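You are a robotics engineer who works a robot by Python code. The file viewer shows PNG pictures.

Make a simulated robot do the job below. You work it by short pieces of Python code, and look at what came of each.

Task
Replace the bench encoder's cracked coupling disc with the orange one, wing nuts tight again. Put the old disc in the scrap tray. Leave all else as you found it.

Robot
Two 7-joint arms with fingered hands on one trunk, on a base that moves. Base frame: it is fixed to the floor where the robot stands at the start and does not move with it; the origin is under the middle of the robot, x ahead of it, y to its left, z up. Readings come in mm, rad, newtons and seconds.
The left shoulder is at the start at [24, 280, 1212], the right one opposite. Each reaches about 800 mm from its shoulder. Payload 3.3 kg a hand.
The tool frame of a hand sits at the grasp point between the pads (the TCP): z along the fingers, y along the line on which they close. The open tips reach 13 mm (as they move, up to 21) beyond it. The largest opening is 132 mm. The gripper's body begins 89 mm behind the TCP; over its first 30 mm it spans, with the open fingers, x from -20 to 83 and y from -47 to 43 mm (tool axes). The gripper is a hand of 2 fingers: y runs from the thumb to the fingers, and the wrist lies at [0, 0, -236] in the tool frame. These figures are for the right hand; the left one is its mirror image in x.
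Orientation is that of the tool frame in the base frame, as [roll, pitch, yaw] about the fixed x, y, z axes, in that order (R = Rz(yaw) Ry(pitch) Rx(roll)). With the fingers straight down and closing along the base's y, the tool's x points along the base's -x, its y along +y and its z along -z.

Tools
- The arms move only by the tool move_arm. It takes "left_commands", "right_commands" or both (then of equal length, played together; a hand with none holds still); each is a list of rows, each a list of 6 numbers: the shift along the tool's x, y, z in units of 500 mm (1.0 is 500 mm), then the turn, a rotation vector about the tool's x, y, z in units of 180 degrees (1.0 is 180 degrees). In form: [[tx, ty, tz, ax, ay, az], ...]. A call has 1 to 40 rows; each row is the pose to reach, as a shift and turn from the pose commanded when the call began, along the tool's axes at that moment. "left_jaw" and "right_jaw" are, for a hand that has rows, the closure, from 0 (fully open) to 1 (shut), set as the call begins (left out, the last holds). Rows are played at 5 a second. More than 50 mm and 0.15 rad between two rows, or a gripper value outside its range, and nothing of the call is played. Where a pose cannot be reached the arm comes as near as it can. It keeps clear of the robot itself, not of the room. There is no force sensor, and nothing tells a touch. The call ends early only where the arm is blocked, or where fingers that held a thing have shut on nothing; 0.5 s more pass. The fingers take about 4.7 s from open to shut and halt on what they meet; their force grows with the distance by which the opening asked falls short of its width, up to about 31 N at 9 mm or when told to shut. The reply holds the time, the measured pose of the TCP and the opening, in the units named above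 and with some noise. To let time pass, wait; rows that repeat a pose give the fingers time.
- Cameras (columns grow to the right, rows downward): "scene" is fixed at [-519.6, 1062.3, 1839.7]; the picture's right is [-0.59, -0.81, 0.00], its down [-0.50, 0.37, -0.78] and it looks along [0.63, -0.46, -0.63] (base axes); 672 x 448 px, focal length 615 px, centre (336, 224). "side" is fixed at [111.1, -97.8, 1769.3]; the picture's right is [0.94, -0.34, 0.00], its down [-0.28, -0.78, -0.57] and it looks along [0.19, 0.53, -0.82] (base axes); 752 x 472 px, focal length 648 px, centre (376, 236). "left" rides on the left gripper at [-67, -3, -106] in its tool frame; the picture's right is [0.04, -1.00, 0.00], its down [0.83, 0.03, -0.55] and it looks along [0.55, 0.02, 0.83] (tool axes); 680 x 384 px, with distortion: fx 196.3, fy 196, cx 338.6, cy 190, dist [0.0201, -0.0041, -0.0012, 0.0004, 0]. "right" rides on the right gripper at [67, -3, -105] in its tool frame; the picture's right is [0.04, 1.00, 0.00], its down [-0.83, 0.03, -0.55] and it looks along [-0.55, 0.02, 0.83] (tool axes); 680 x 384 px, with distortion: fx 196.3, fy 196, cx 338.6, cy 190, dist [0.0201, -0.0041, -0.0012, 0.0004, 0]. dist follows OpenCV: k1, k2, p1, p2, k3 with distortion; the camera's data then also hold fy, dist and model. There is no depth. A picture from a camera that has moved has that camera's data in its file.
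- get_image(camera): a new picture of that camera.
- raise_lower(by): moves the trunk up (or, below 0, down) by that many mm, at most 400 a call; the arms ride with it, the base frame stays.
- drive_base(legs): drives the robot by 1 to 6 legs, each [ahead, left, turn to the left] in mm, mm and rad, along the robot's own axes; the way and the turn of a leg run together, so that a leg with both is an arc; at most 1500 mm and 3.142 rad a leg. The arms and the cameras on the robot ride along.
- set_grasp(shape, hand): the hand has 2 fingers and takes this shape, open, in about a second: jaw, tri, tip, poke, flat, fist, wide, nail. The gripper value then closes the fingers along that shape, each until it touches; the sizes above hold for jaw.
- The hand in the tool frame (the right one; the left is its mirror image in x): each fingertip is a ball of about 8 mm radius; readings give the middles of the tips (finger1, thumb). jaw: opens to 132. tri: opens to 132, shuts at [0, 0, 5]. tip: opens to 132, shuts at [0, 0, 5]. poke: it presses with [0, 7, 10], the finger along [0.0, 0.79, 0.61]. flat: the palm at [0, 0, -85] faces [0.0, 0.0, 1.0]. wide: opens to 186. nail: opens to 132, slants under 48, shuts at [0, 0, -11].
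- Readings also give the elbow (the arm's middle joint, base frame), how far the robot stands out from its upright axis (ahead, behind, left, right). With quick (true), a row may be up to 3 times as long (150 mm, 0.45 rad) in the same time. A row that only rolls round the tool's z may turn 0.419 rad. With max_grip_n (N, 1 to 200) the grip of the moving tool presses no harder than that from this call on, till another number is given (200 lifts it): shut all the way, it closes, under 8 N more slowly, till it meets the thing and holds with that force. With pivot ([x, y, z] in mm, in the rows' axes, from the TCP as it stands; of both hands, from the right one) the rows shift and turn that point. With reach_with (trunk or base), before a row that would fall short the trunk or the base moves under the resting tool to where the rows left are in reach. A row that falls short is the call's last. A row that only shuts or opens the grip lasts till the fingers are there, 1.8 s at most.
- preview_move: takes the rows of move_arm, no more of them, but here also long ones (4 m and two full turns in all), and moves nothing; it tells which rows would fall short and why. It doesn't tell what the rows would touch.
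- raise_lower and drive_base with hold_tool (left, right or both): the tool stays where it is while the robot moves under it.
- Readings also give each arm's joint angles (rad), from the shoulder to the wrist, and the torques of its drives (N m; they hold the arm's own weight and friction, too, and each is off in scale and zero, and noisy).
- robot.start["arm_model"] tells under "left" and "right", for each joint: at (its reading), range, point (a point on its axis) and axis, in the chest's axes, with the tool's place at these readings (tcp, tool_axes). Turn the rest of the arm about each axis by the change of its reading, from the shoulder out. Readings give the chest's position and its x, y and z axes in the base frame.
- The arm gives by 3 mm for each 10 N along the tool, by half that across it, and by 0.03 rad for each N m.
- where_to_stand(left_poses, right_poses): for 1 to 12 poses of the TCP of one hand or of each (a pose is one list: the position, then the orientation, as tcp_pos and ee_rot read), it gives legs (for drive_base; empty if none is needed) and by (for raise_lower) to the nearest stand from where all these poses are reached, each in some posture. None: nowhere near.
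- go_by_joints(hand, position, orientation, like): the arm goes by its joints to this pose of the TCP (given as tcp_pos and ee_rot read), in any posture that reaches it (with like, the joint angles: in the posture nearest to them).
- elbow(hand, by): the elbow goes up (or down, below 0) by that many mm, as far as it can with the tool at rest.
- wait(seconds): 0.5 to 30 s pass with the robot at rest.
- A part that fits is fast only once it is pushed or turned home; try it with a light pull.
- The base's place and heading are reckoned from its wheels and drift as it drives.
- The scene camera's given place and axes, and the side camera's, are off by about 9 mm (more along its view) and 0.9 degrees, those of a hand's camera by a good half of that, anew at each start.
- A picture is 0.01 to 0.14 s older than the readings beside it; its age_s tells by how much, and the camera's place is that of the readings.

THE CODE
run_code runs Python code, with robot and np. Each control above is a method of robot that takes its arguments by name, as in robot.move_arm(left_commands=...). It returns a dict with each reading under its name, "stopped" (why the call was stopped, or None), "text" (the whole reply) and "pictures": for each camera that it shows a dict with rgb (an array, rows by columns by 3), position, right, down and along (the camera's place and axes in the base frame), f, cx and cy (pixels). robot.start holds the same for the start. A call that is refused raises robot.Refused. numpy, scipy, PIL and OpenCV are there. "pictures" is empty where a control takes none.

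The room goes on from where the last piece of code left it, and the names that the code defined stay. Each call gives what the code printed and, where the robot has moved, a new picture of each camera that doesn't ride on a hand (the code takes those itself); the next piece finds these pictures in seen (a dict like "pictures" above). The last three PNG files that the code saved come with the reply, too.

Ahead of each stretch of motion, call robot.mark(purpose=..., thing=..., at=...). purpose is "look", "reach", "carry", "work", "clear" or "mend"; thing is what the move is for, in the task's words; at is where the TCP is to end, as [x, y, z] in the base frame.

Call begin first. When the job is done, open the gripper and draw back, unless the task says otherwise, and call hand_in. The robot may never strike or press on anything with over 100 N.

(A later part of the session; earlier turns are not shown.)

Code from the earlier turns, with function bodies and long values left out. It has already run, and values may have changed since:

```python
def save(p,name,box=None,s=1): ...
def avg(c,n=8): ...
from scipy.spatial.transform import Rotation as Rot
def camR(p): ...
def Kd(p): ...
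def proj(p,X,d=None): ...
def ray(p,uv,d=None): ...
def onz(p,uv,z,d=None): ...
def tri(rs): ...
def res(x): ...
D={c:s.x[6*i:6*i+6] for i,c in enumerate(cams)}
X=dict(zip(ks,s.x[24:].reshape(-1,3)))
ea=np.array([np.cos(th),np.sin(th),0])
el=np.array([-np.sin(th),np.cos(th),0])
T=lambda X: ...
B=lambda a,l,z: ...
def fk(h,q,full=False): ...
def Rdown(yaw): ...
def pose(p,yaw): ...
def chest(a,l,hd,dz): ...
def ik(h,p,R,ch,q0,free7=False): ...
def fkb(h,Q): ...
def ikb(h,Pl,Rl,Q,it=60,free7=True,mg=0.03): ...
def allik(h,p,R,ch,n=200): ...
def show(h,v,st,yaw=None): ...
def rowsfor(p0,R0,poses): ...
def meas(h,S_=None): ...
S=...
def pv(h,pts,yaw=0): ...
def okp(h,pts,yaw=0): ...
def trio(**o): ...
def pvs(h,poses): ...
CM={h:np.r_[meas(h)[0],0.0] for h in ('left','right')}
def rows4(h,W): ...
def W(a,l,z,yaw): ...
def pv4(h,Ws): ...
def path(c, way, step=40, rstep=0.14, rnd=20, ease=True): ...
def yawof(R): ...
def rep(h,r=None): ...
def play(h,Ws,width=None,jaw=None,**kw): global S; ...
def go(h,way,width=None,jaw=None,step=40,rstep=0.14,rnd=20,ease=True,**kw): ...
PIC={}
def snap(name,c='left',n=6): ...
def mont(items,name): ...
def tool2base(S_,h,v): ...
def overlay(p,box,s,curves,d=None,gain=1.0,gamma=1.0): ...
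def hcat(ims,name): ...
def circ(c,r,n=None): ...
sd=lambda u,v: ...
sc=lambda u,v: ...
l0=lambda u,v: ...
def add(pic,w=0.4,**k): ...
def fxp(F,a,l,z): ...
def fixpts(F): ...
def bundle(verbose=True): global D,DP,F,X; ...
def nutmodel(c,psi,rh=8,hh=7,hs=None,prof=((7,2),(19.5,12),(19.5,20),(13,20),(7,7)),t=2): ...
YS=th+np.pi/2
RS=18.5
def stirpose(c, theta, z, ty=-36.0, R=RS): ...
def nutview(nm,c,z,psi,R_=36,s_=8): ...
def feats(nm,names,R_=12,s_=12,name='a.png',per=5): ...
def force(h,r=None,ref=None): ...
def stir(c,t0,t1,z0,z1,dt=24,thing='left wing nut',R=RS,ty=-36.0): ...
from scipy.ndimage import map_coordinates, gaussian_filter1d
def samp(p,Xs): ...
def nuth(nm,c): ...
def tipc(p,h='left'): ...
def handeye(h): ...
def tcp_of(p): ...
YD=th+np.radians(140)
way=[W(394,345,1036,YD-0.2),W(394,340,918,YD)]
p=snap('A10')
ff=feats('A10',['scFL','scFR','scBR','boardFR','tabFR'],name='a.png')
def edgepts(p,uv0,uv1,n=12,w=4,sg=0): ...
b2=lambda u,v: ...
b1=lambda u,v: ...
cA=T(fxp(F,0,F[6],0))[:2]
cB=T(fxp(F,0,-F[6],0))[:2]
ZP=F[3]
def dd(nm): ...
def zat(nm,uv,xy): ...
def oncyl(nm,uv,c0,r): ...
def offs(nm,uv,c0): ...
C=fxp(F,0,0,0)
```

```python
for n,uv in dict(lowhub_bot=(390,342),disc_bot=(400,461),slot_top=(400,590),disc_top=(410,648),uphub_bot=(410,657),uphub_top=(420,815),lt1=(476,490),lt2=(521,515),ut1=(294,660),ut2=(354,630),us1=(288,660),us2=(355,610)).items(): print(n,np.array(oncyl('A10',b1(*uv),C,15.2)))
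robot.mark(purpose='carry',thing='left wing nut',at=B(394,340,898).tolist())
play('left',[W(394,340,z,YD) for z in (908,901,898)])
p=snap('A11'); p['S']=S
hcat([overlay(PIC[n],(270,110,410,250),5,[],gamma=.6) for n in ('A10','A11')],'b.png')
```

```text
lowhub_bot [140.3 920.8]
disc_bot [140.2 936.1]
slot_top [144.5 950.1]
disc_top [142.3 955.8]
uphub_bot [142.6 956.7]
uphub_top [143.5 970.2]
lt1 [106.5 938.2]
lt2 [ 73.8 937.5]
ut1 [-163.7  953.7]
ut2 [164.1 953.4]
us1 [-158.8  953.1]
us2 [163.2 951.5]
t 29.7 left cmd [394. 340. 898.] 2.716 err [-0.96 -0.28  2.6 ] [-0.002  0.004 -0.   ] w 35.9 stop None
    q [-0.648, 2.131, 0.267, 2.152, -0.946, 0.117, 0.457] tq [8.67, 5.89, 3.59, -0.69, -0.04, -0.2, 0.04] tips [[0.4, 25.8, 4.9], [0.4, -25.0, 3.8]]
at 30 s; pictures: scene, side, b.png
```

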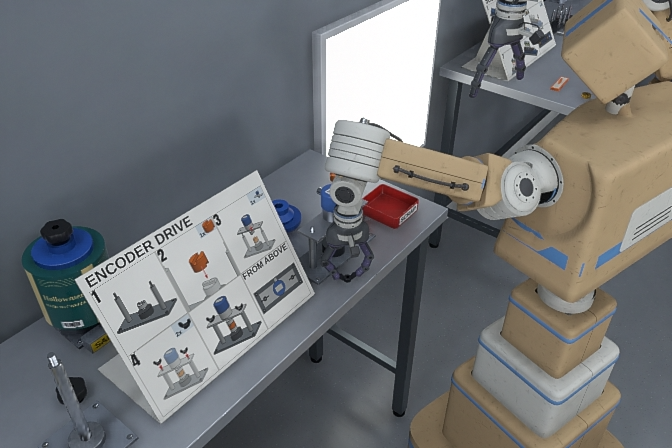

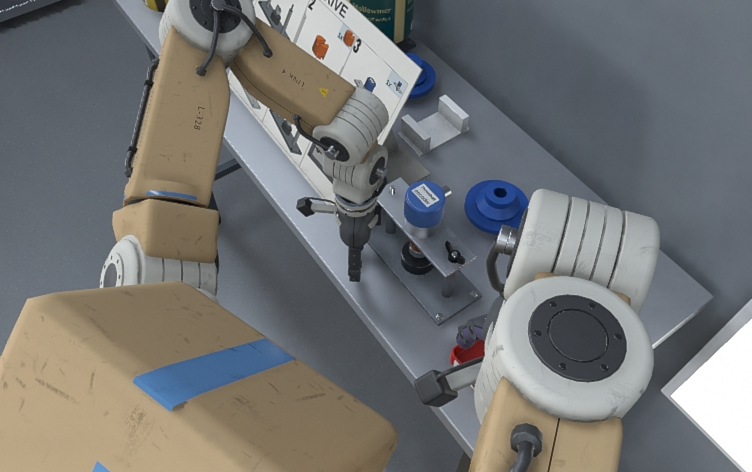

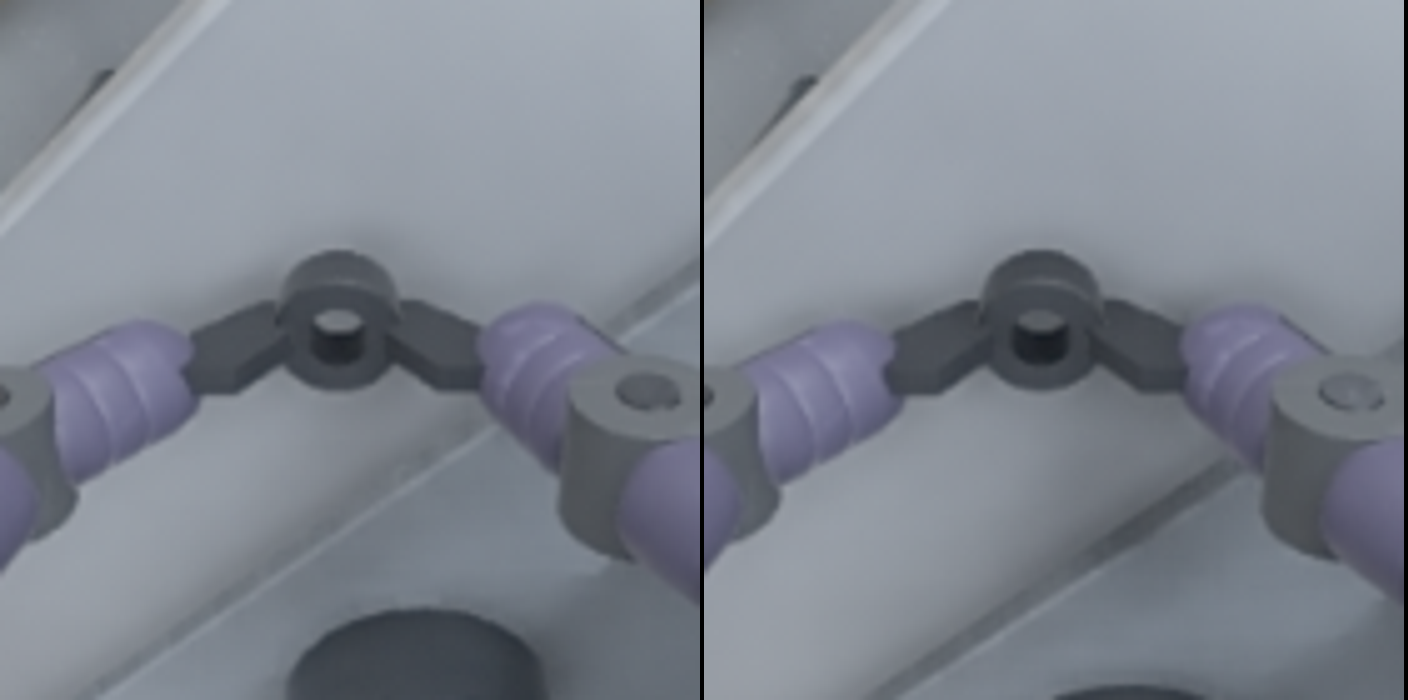

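```python
def handballs(width,h='left'):
    y=width/2+8; k=np.interp(width,[0,36,56,132],[38,45,50,54]); j=np.interp(width,[0,36,56,132],[24,38,46,72]); o=[]
    for s in (1,-1):
        ch_=[(y,5,8),(j,-19,12),(k,-52,14),(32,-95,15)]
        for a,b in zip(ch_,ch_[1:]):
            for t in np.linspace(0,1,5): v=np.array(a)*(1-t)+np.array(b)*t; o.append((0,s*v[0],v[1],v[2]))
    sx=-1 if h=='left' else 1
    o+=[(0,yy,zz,24) for yy in (-24,0,24) for zz in (-109,-130)]+[(sx*70,yy,-112,19) for yy in (-10,5)]+[(0,0,z,47) for z in (-170,-200,-236)]
    return np.array(o)
def sdbox(P,lo,hi): d=np.maximum(np.array(lo)-P,P-np.array(hi)); return np.linalg.norm(d.clip(0),axis=1)+d.max(1).clip(None,0)
def sdcyl(P,c,r,z0,z1): d=np.c_[np.hypot(P[:,0]-c[0],P[:,1]-c[1])-r,np.maximum(z0-P[:,2],P[:,2]-z1)]; return np.linalg.norm(d.clip(0),axis=1)+d.max(1).clip(None,0)
def clear(Ws,width,h='left',bridge=True):
    hb=handballs(width,h); Ws=np.array(Ws); Ws=np.concatenate([Ws,(Ws[1:]+Ws[:-1])/2])
    P=np.concatenate([w[:3]+hb[:,:3]@Rdown(w[3]).T for w in Ws])@np.array([ea,el,[0,0,1]]).T; r=np.tile(hb[:,3],len(Ws))
    u=np.array([151,261.])/301.5; Q=np.c_[(P[:,[0,2]]-[420,884])@u,P[:,1],(P[:,[0,2]]-[420,884])@[-u[1],u[0]]]
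    o=dict(board=sdbox(Q,(0,421,-5),(305,900,0)),posts=np.minimum(sdcyl(P,cA,8,885,986),sdcyl(P,cB,8,885,986)),studs=np.minimum(sdcyl(P,cA,4,885,1006),sdcyl(P,cB,4,885,1006)),cone=sdcyl(P,(647,285),55,880,942),tray=sdbox(P,(398,15,880),(528,135,915)))
    if bridge: o.update(enc=sdcyl(P,F[:2],29,992,1062),bridge=sdbox(P,(447,192,986),(505,376,992)),gland=sdbox(P,(500,276,1035),(522,292,1053)))
    print({k:round(float((v-r).min()),1) for k,v in o.items()})
NA=CM['left'].copy()
robot.mark(purpose='clear',thing='left wing nut',at=NA[:3].tolist())
play('left',[NA],width=56)
p=snap('A12'); p['S']=S
w0=stirpose(cB+[1,0],np.radians(-60),ZP+18)
Ws=path(CM['left'],[W(388,338,985,YD),W(378,228,1036,YS+0.4),w0+[0,0,26,0],w0],rnd=[30,25,10]); clear(Ws,56); pv4('left',Ws); print(len(Ws))
hcat([overlay(PIC[n],(270,110,410,250),5,[],gamma=.6) for n in ('A11','A12')],'b.png')
```

```text
t 30.8 left cmd [394. 340. 898.] 2.716 err [-0.59 -0.8   2.5 ] [-0.002  0.004 -0.   ] w 56.3 stop None
    q [-0.649, 2.129, 0.265, 2.155, -0.946, 0.113, 0.457] tq [8.62, 6.63, 4.18, -0.86, -0.02, -0.01, 0.0] tips [[0.0, 36.0, 4.3], [0.5, -35.8, 3.8]]
{'board': 41.3, 'posts': 14.4, 'studs': 7.6, 'cone': 121.7, 'tray': 115.3, 'enc': 10.7, 'bridge': 5.2, 'gland': 41.3}
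every row is in reach
10
at 31 s; pictures: scene, side, b.png
```

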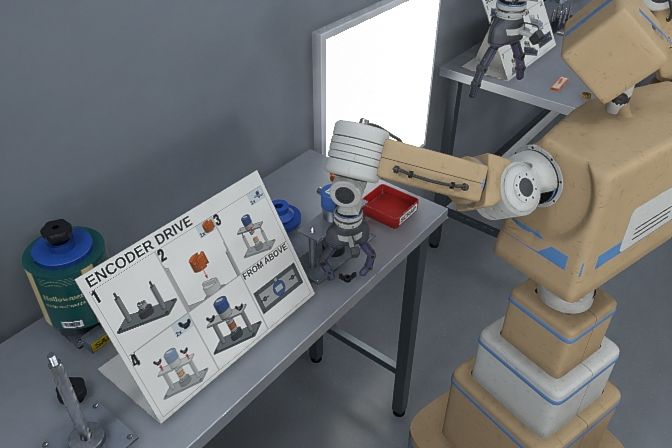

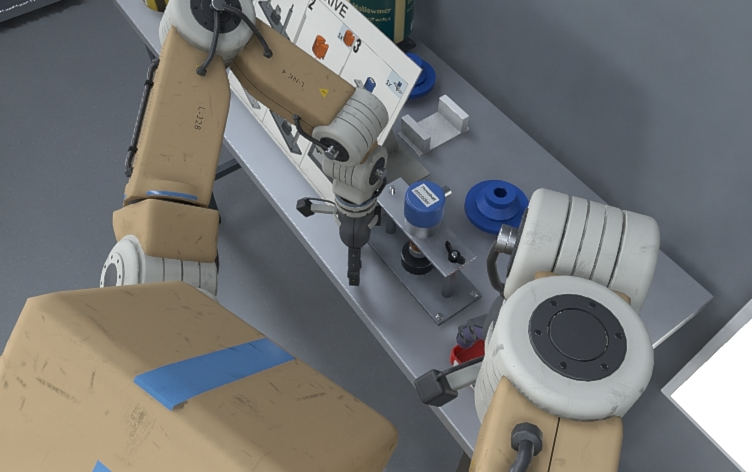

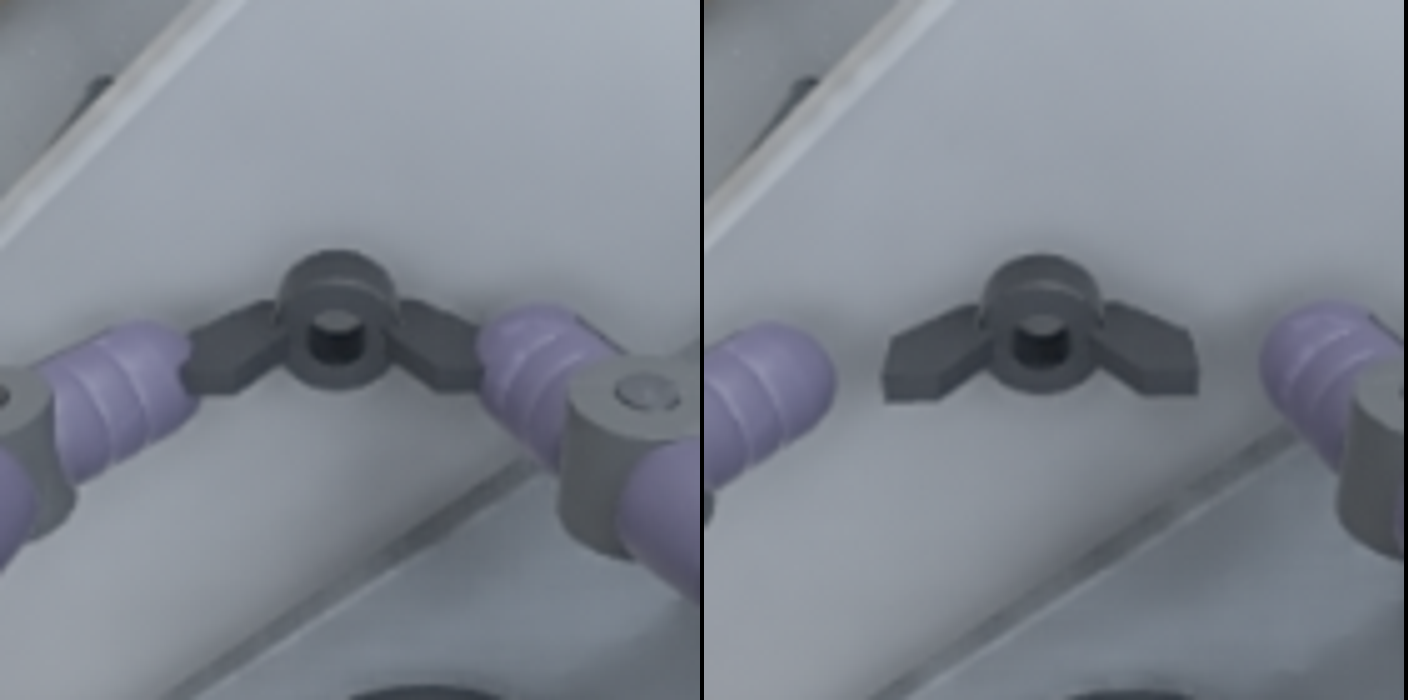

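```python
Ws=path(CM['left'],[W(390,339,975,YD),W(378,228,1036,YS+0.4),w0+[0,0,26,0]],rnd=[30,25])+[w0+[0,0,12,0],w0]; clear(Ws,56)
robot.mark(purpose='reach',thing='right wing nut',at=w0[:3].tolist())
play('left',Ws)
p=snap('B1'); p['S']=S; save(p,'a.png',None,2)
hcat(nutview('B1',cB,ZP,0),'b.png')
```

```text
{'board': 41.1, 'posts': 14.4, 'studs': 7.6, 'cone': 121.7, 'tray': 115.3, 'enc': 9.5, 'bridge': 5.2, 'gland': 41.4}
t 33.5 left cmd [ 456.3  219.  1010.2] 1.843 err [-1.68  0.53  1.01] [ 0.     0.002 -0.003] w 56.5 stop None
    q [-0.733, 2.48, 0.744, 1.908, -1.126, 0.496, -0.206] tq [12.01, 2.92, 4.56, -2.07, 0.05, -0.1, 0.04] tips [[0.0, 36.0, 4.3], [0.0, -36.7, 3.3]]
at 33 s; pictures: scene, side, a.png, b.png
```

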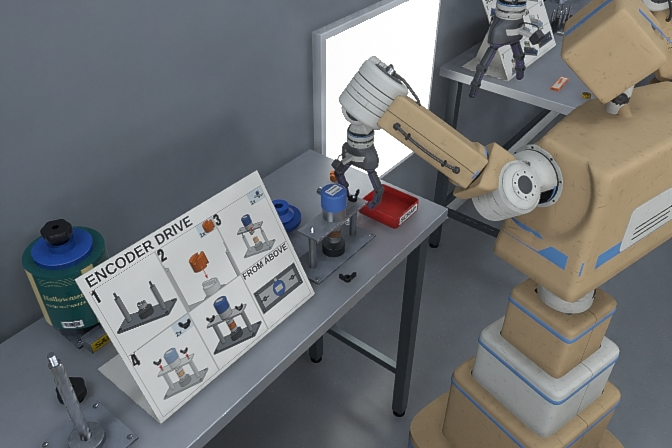

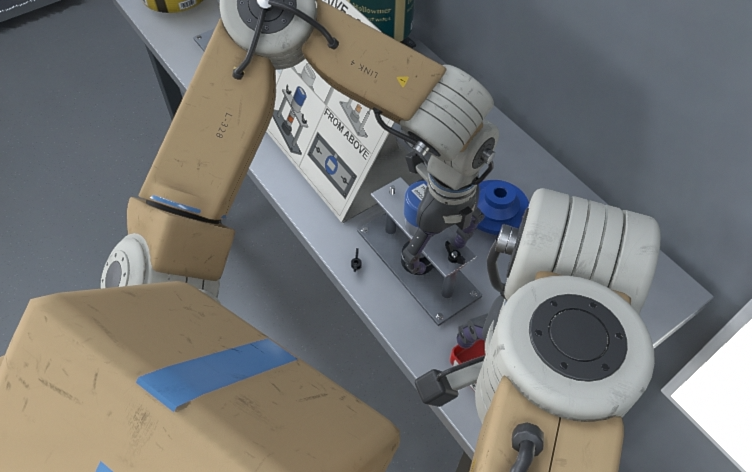

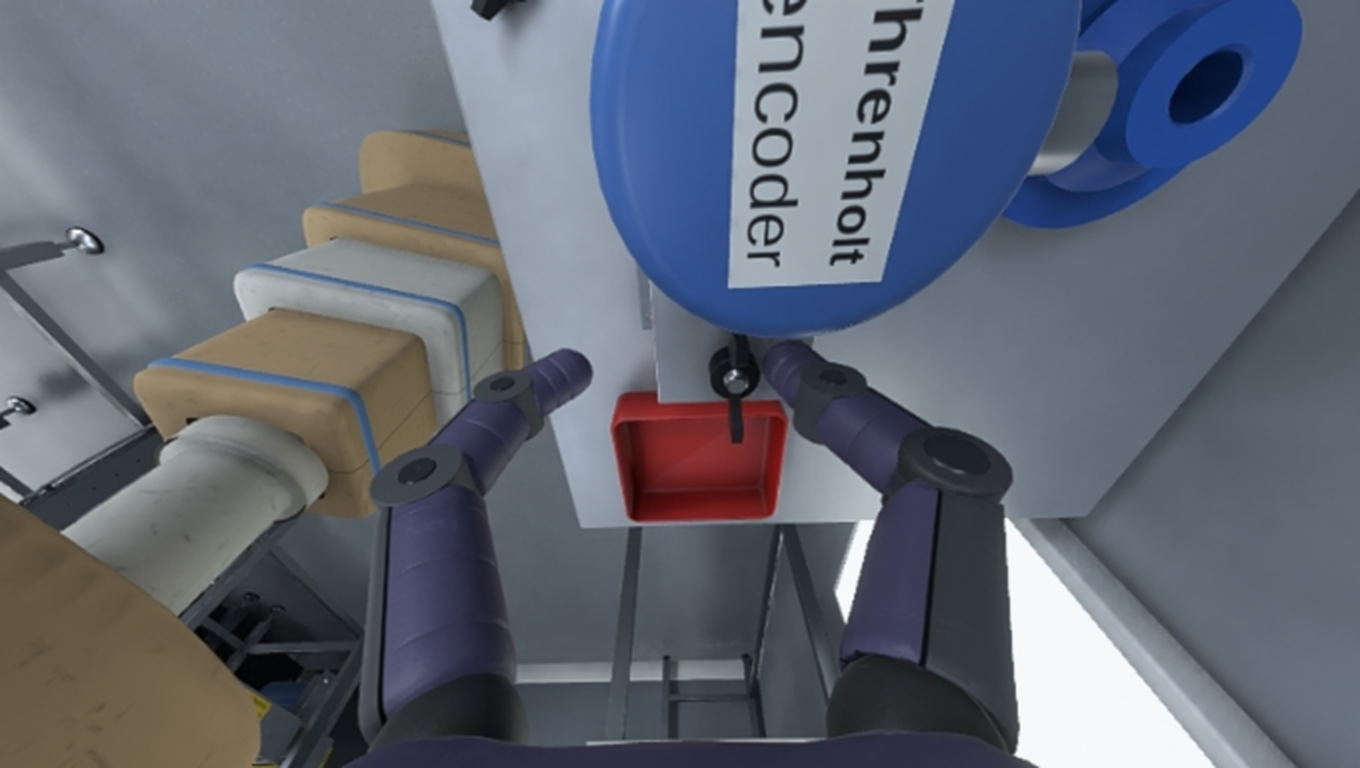

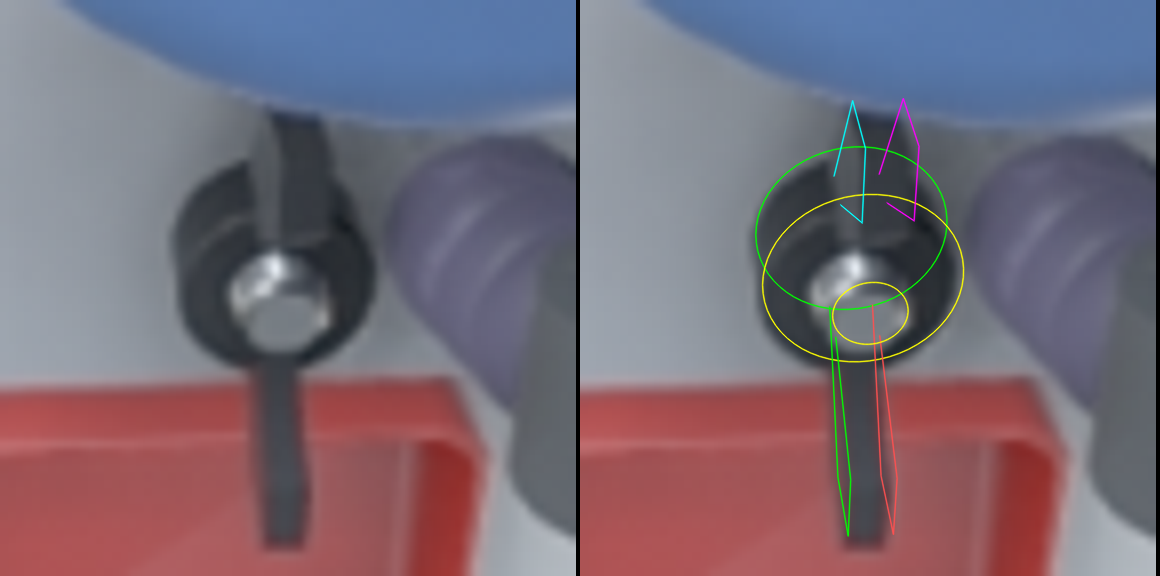

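```python
cBs=np.array([476.5,208.6])
def spin(c,ts,zf,thing,ty=-36.0,R=RS):
    Ws=[stirpose(c,np.radians(t),zf(t),ty,R) for t in ts]; robot.mark(purpose='work',thing=thing,at=Ws[-1][:3].tolist()); return play('left',Ws)
zf=lambda t:ZP+17.7+1.15*max(t,0)/360
spin(cBs,[-42,-30,-18,-5,12,33]+list(range(57,598,30)),zf,'right wing nut')
p=snap('B2'); p['S']=S; nuth('B2',cB)
hcat(nutview('B2',cB,ZP+2.1,np.radians(264)),'b.png')
```

```text
t 38.9 left cmd [ 456.   199.  1011.8] 1.843 err [-0.45 -1.25  2.3 ] [-0.003  0.003 -0.004] w 57.6 stop None
    q [-0.78, 2.515, 0.82, 1.883, -1.152, 0.496, -0.173] tq [12.35, 2.54, 3.83, -2.7, -0.44, -0.42, 0.05] tips [[0.0, 36.0, 4.3], [-0.2, -37.9, 4.8]]
B2 far -7.35 stud -2.80 near 13.40 h_far 8.08 h_near 3.43
at 39 s; pictures: scene, side, b.png
```

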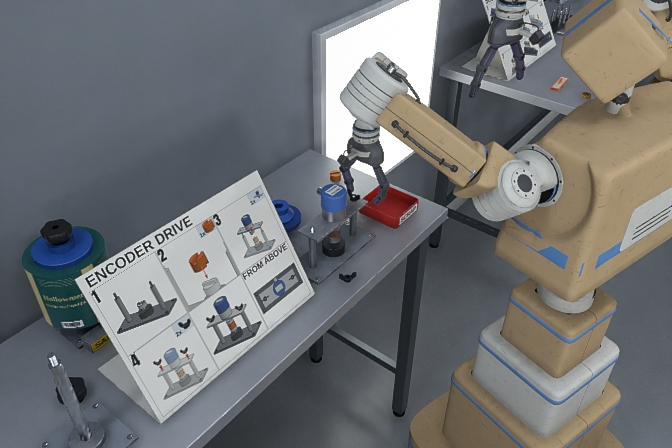

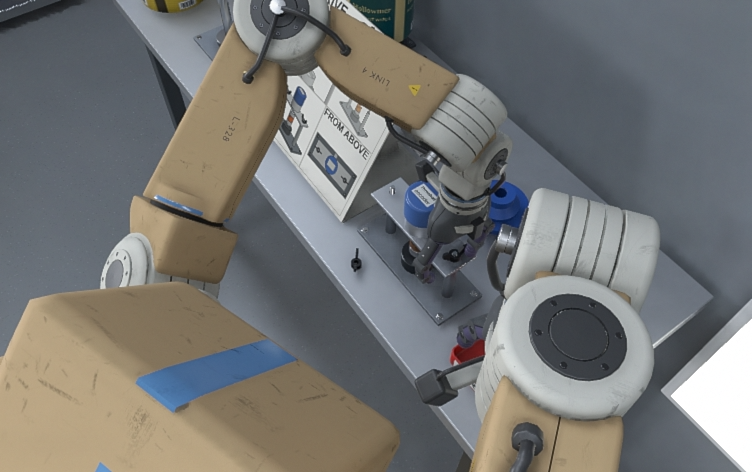

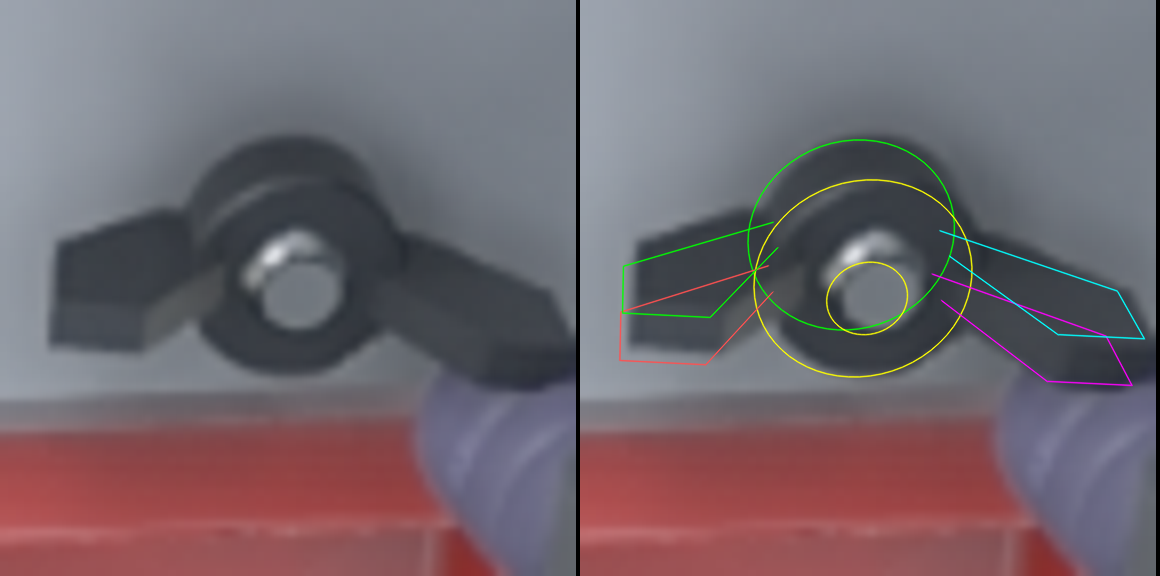

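```python
zf=lambda t:ZP+17.7+1.15*min(max(t,0),1440)/360
spin(cBs,list(range(627,1648,30))+[1665,1677],zf,'right wing nut')
p=snap('B3'); p['S']=S; nuth('B3',cB)
hcat(nutview('B3',cB,ZP+5,np.radians(268)),'b.png')
```

```text
t 46.6 left cmd [ 456.   199.  1014.5] 1.843 err [-0.31  0.37  1.91] [-0.001  0.003 -0.003] w 55.6 stop None
    q [-0.77, 2.52, 0.815, 1.878, -1.15, 0.508, -0.173] tq [12.48, 2.34, 4.4, -2.22, -0.06, -0.09, 0.02] tips [[0.0, 36.0, 4.3], [-0.7, -35.7, 5.1]]
B3 far -10.10 stud -4.20 near 11.35 h_far 10.88 h_near 4.55
at 47 s; pictures: scene, side, b.png
```

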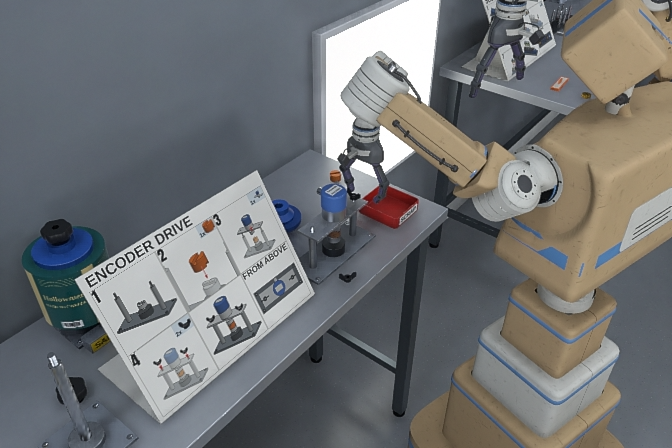

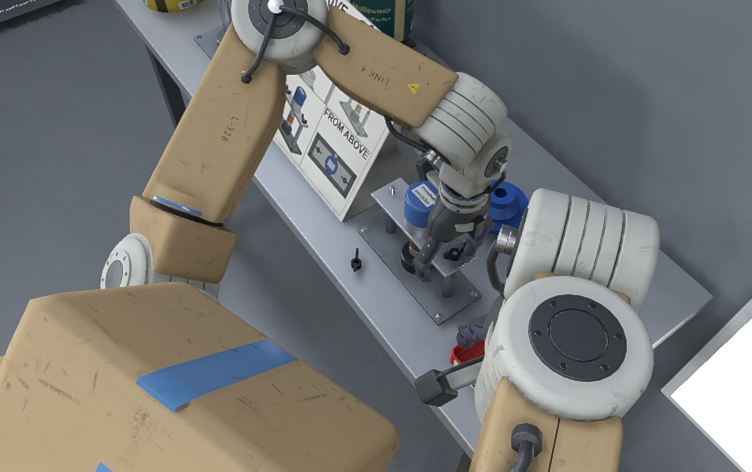

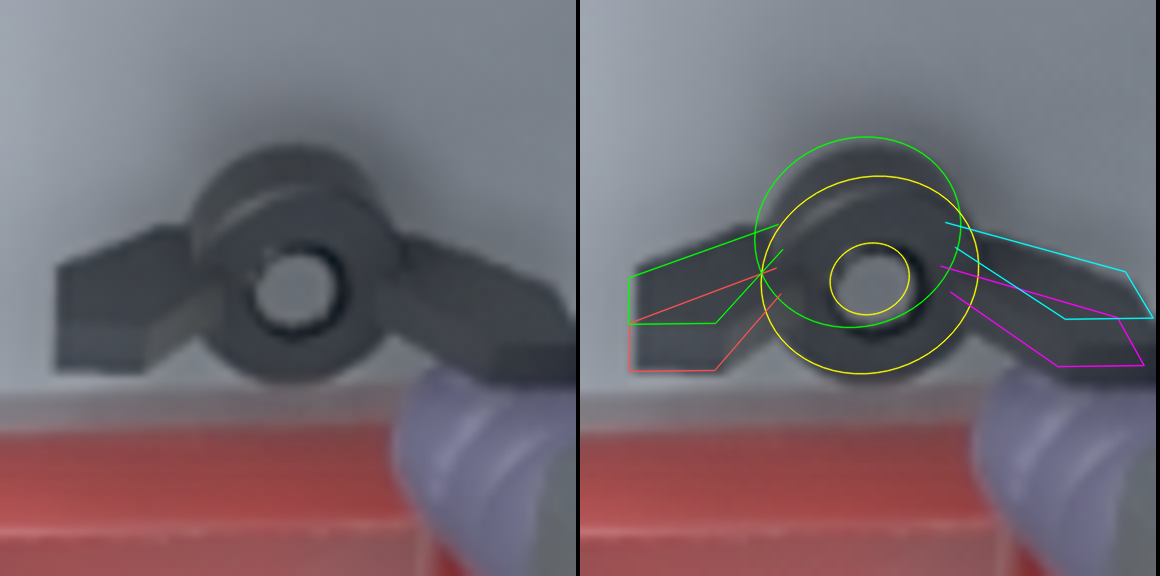

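```python
w=W(476.8,209.0,1016.5,YS-0.05)
robot.mark(purpose='reach',thing='right wing nut',at=w[:3].tolist())
go('left',[W(475.5,198,1016,YS-0.02),w],step=12,rnd=5)
p=snap('B4'); p['S']=S
hcat([overlay(PIC[n],(270,130,410,230),5,[],gamma=.6) for n in ('A7','B4')],'b.png')
```

```text
t 48.0 left cmd [ 476.8  209.  1016.5] 1.793 err [ 0.12 -1.3   1.3 ] [0.001 0.002 0.001] w 55.6 stop None
    q [-0.775, 2.541, 0.763, 1.773, -1.145, 0.539, -0.318] tq [12.11, 2.56, 4.33, -2.24, 0.06, -0.1, 0.06] tips [[0.0, 36.0, 4.3], [-0.7, -35.7, 5.1]]
at 48 s; pictures: scene, side, b.png
```

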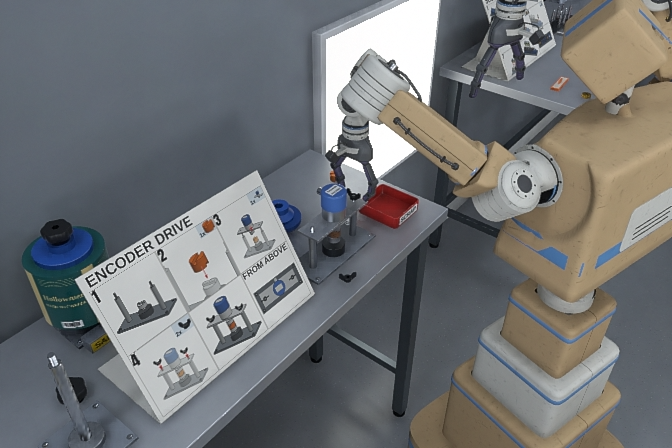

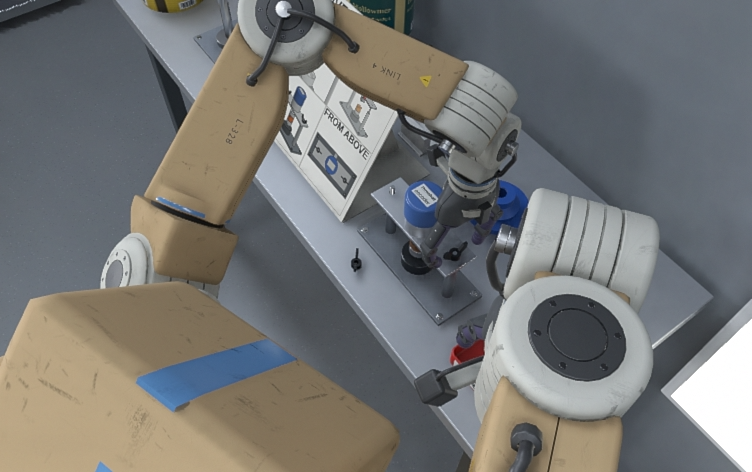

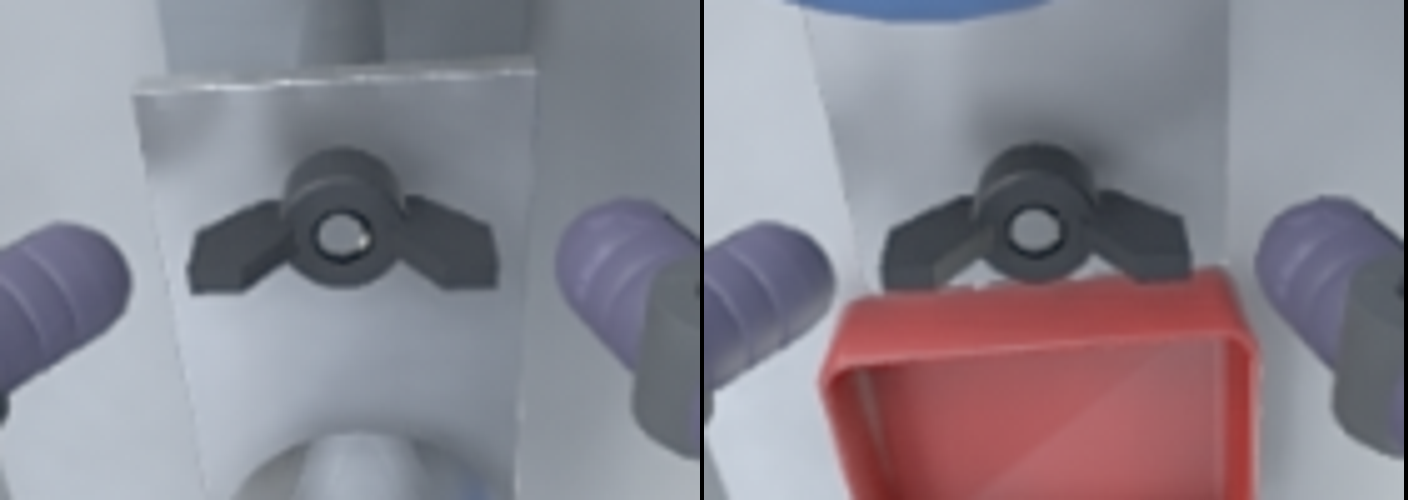

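```python
GB=W(475.8,209.5,1016.5,YS-0.05)
play('left',[GB]*5,jaw=1,max_grip_n=9)
p=snap('B5'); p['S']=S
if 33<S['left_width']<39:
    robot.mark(purpose='carry',thing='right wing nut',at=B(392,235,898).tolist())
    play('left',[GB+[0,0,4,0],GB+[0,0,11,0],GB+[0,0,20,0]])
p=snap('B6'); p['S']=S
hcat([overlay(PIC[n],(270,130,410,230),5,[],gamma=.6) for n in ('B5','B6')],'b.png')
```

```text
t 49.4 left cmd [ 475.8  209.5 1016.5] 1.793 err [-1.   -0.48  2.3 ] [ 0.003 -0.001  0.001] w 35.6 stop None
    q [-0.771, 2.539, 0.764, 1.78, -1.145, 0.538, -0.314] tq [12.06, 2.54, 4.53, -2.09, -0.08, 0.19, 0.05] tips [[0.7, 26.0, 5.2], [-0.3, -24.2, 5.5]]
t 50.5 left cmd [ 475.8  209.5 1036.5] 1.793 err [-0.32 -0.26  1.6 ] [ 0.001 -0.001  0.001] w 34.8 stop None
    q [-0.726, 2.552, 0.761, 1.761, -1.173, 0.59, -0.337] tq [12.62, 2.7, 4.19, -2.36, -0.05, 0.04, -0.03] tips [[0.9, 27.3, 4.9], [-0.3, -24.2, 5.5]]
at 50 s; pictures: scene, side, b.png
```

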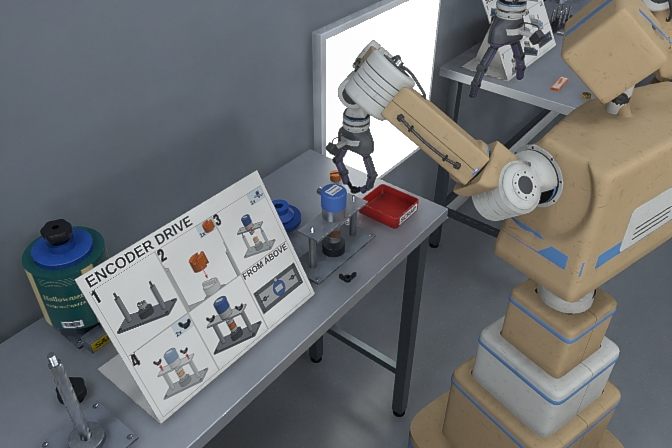

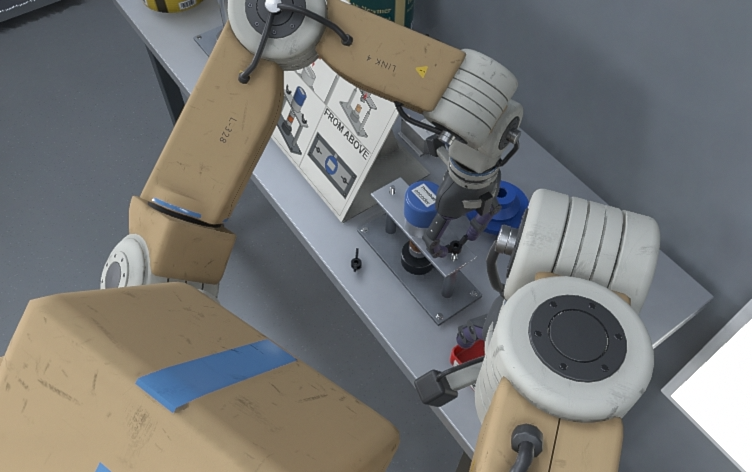

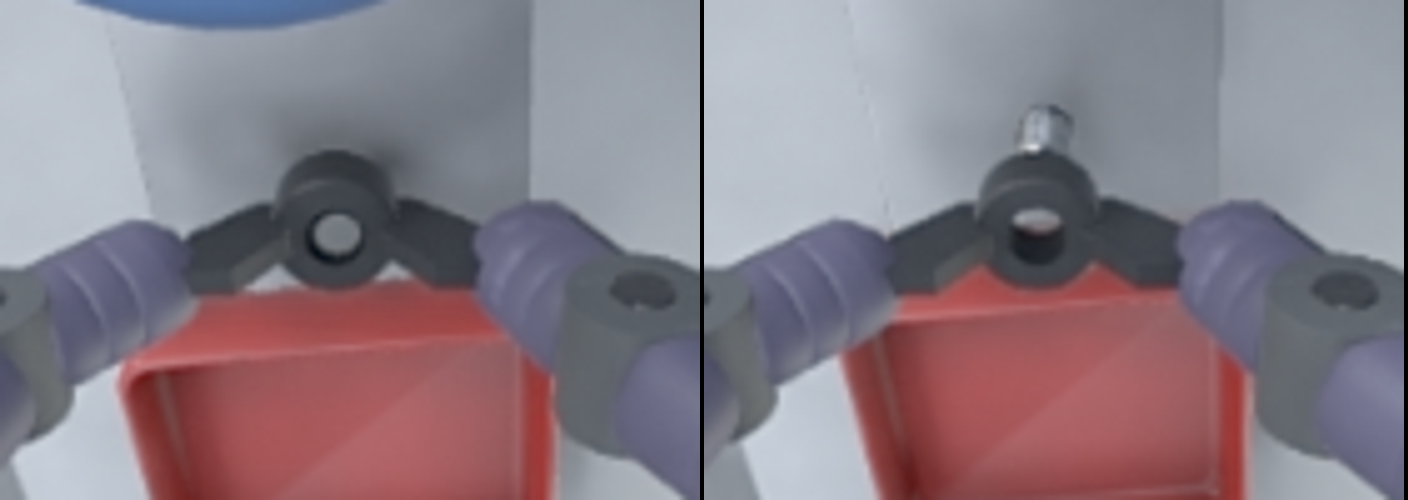

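```python
Ws=path(CM['left'],[W(388,212,1036,YD-0.35),W(392,225,916,YD)],rnd=22,step=35)+[W(392,225,z,YD) for z in (907,901,898)]
clear(Ws,36); clear(Ws[-2:],56); pv4('left',Ws)
play('left',Ws)
p=snap('B7'); p['S']=S
NB=CM['left'].copy()
hcat([overlay(PIC[n],(270,130,410,230),5,[],gamma=.6) for n in ('B6','B7')],'b.png'); save(p,'a.png',None,2)
```

```text
{'board': 146.8, 'posts': 37.3, 'studs': 17.4, 'cone': 140.7, 'tray': 55.7, 'enc': 18.0, 'bridge': 10.7, 'gland': 50.1}
{'board': 146.4, 'posts': 47.1, 'studs': 47.9, 'cone': 155.1, 'tray': 53.3, 'enc': 24.4, 'bridge': 16.4, 'gland': 73.4}
every row is in reach
t 53.3 left cmd [392. 225. 898.] 2.716 err [-1.11 -0.45  2.9 ] [ 0.002  0.005 -0.001] w 34.8 stop None
    q [-1.028, 2.353, 0.799, 2.19, -1.059, 0.084, 0.855] tq [9.73, 2.13, 3.69, -1.04, 0.14, -0.13, -0.03] tips [[0.9, 27.3, 4.9], [-0.3, -24.2, 5.5]]
at 53 s; pictures: scene, side, b.png, a.png
```

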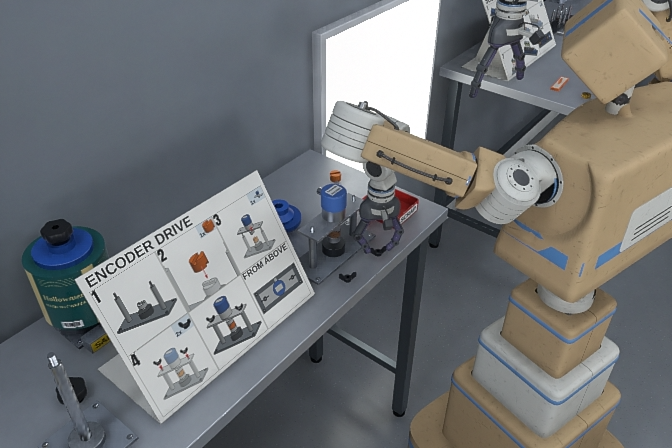

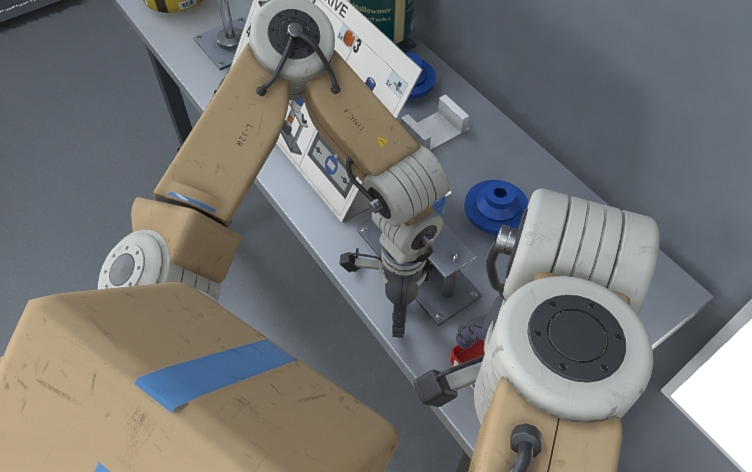

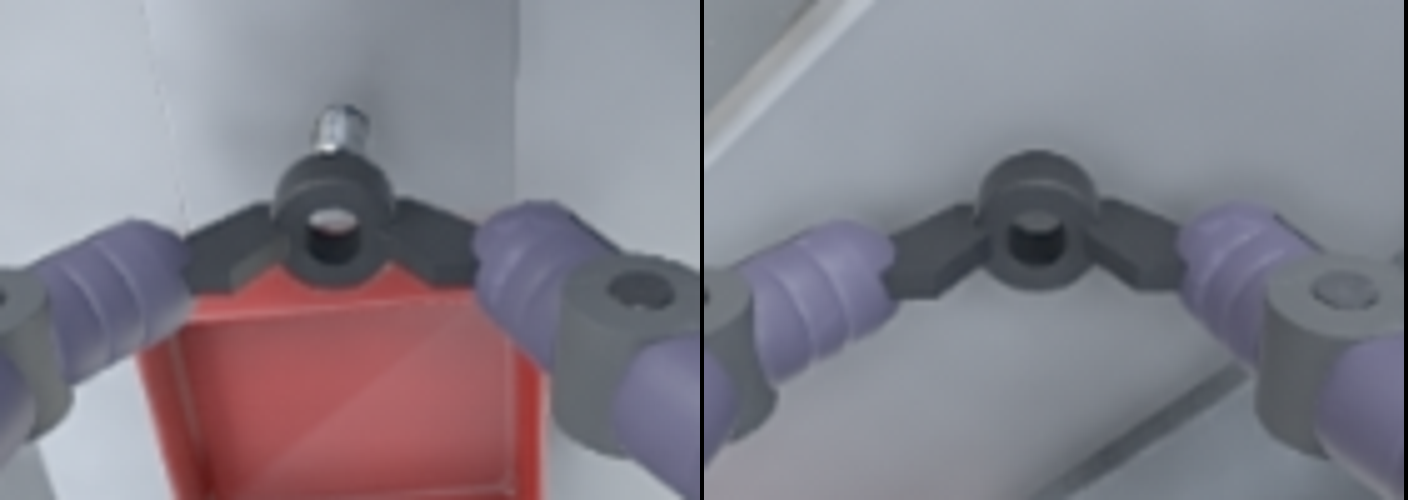

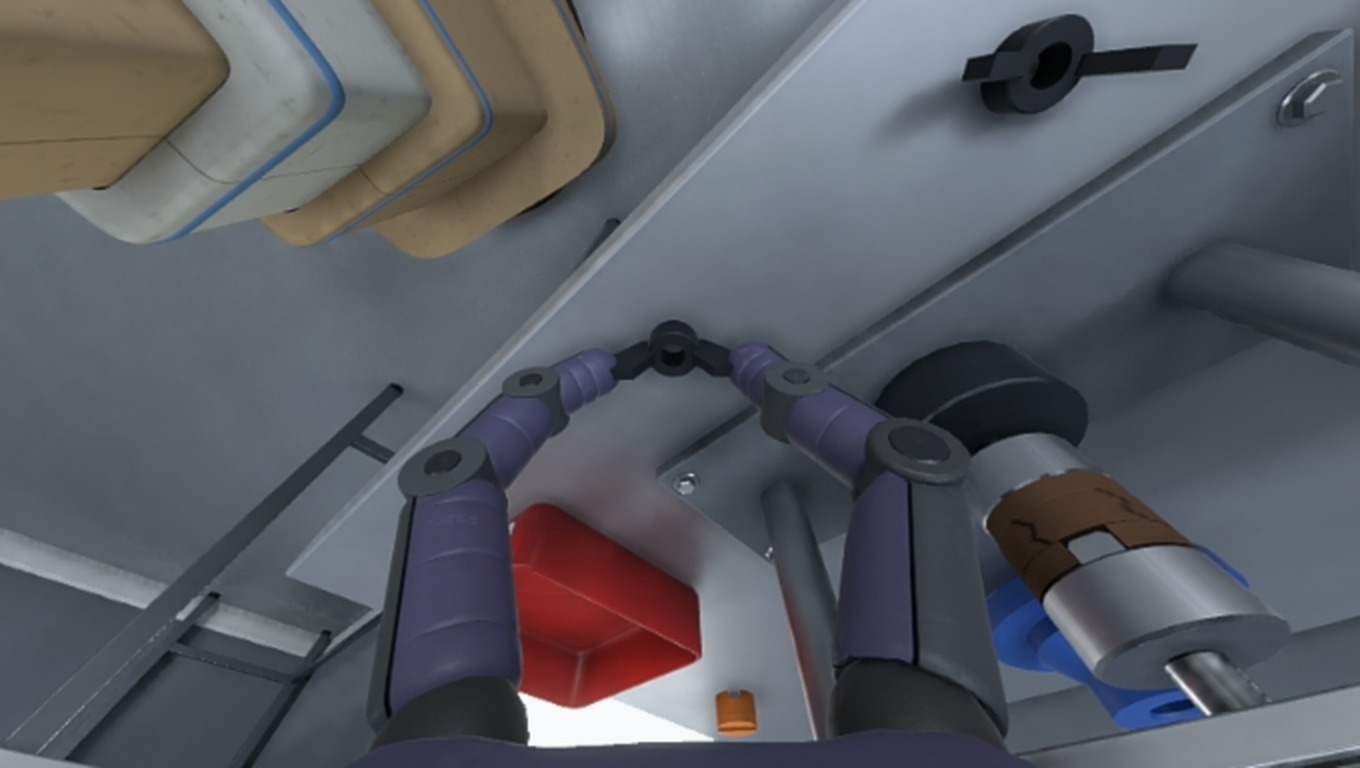

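```python
robot.mark(purpose='clear',thing='right wing nut',at=NB[:3].tolist())
play('left',[NB],width=56)
p=snap('B8'); p['S']=S
hcat([overlay(p,(480,200,660,370),6,[],gamma=.7),overlay(p,(348,336,388,376),10,[],gamma=.8)],'b.png')
ff=feats('B8',['scFL','scFR','scBR','bpFL','tabFR'],name='a.png')
for dh in (55,60,65,70,75,80):
    h_=np.radians(dh); Rz=Rot.from_euler('z',-h_).as_matrix(); o=[]
    for n,v in dict(hub=(476,284,950),hubup=(476,284,1050),tray=(465,75,915),new=(666,36,895),newup=(666,36,1040)).items():
        q=Rz@(B(*v)-[-0.7,3.6,0])+[-0.7,3.6,0]; o.append((n,q[:2].round().tolist(),okp('right',[q],0.5)))
    print(dh,o)
```

```text
t 54.4 left cmd [392. 225. 898.] 2.716 err [-0.39 -0.44  1.9 ] [ 0.002  0.005 -0.001] w 56.2 stop None
    q [-1.03, 2.353, 0.799, 2.19, -1.058, 0.08, 0.855] tq [11.18, 2.41, 4.43, -0.83, -0.02, 0.05, -0.01] tips [[0.5, 35.6, 4.6], [-0.5, -37.0, 4.8]]
55 [('hub', [545.0, -82.0], False), ('hubup', [545.0, -82.0], False), ('tray', [404.0, -236.0], True), ('new', [534.0, -394.0], True), ('newup', [534.0, -394.0], False)]
60 [('hub', [535.0, -129.0], False), ('hubup', [535.0, -129.0], False), ('tray', [381.0, -271.0], True), ('new', [498.0, -439.0], True), ('newup', [498.0, -439.0], False)]
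65 [('hub', [522.0, -175.0], True), ('hubup', [522.0, -175.0], False), ('tray', [356.0, -303.0], True), ('new', [457.0, -481.0], True), ('newup', [457.0, -481.0], True)]
70 [('hub', [504.0, -220.0], True), ('hubup', [504.0, -220.0], True), ('tray', [328.0, -333.0], True), ('new', [413.0, -519.0], True), ('newup', [413.0, -519.0], True)]
75 [('hub', [483.0, -263.0], True), ('hubup', [483.0, -263.0], True), ('tray', [297.0, -360.0], True), ('new', [366.0, -553.0], True), ('newup', [366.0, -553.0], False)]
80 [('hub', [458.0, -304.0], True), ('hubup', [458.0, -304.0], True), ('tray', [264.0, -385.0], True), ('new', [316.0, -583.0], True), ('newup', [316.0, -583.0], False)]
at 54 s; pictures: scene, side, b.png, a.png
```

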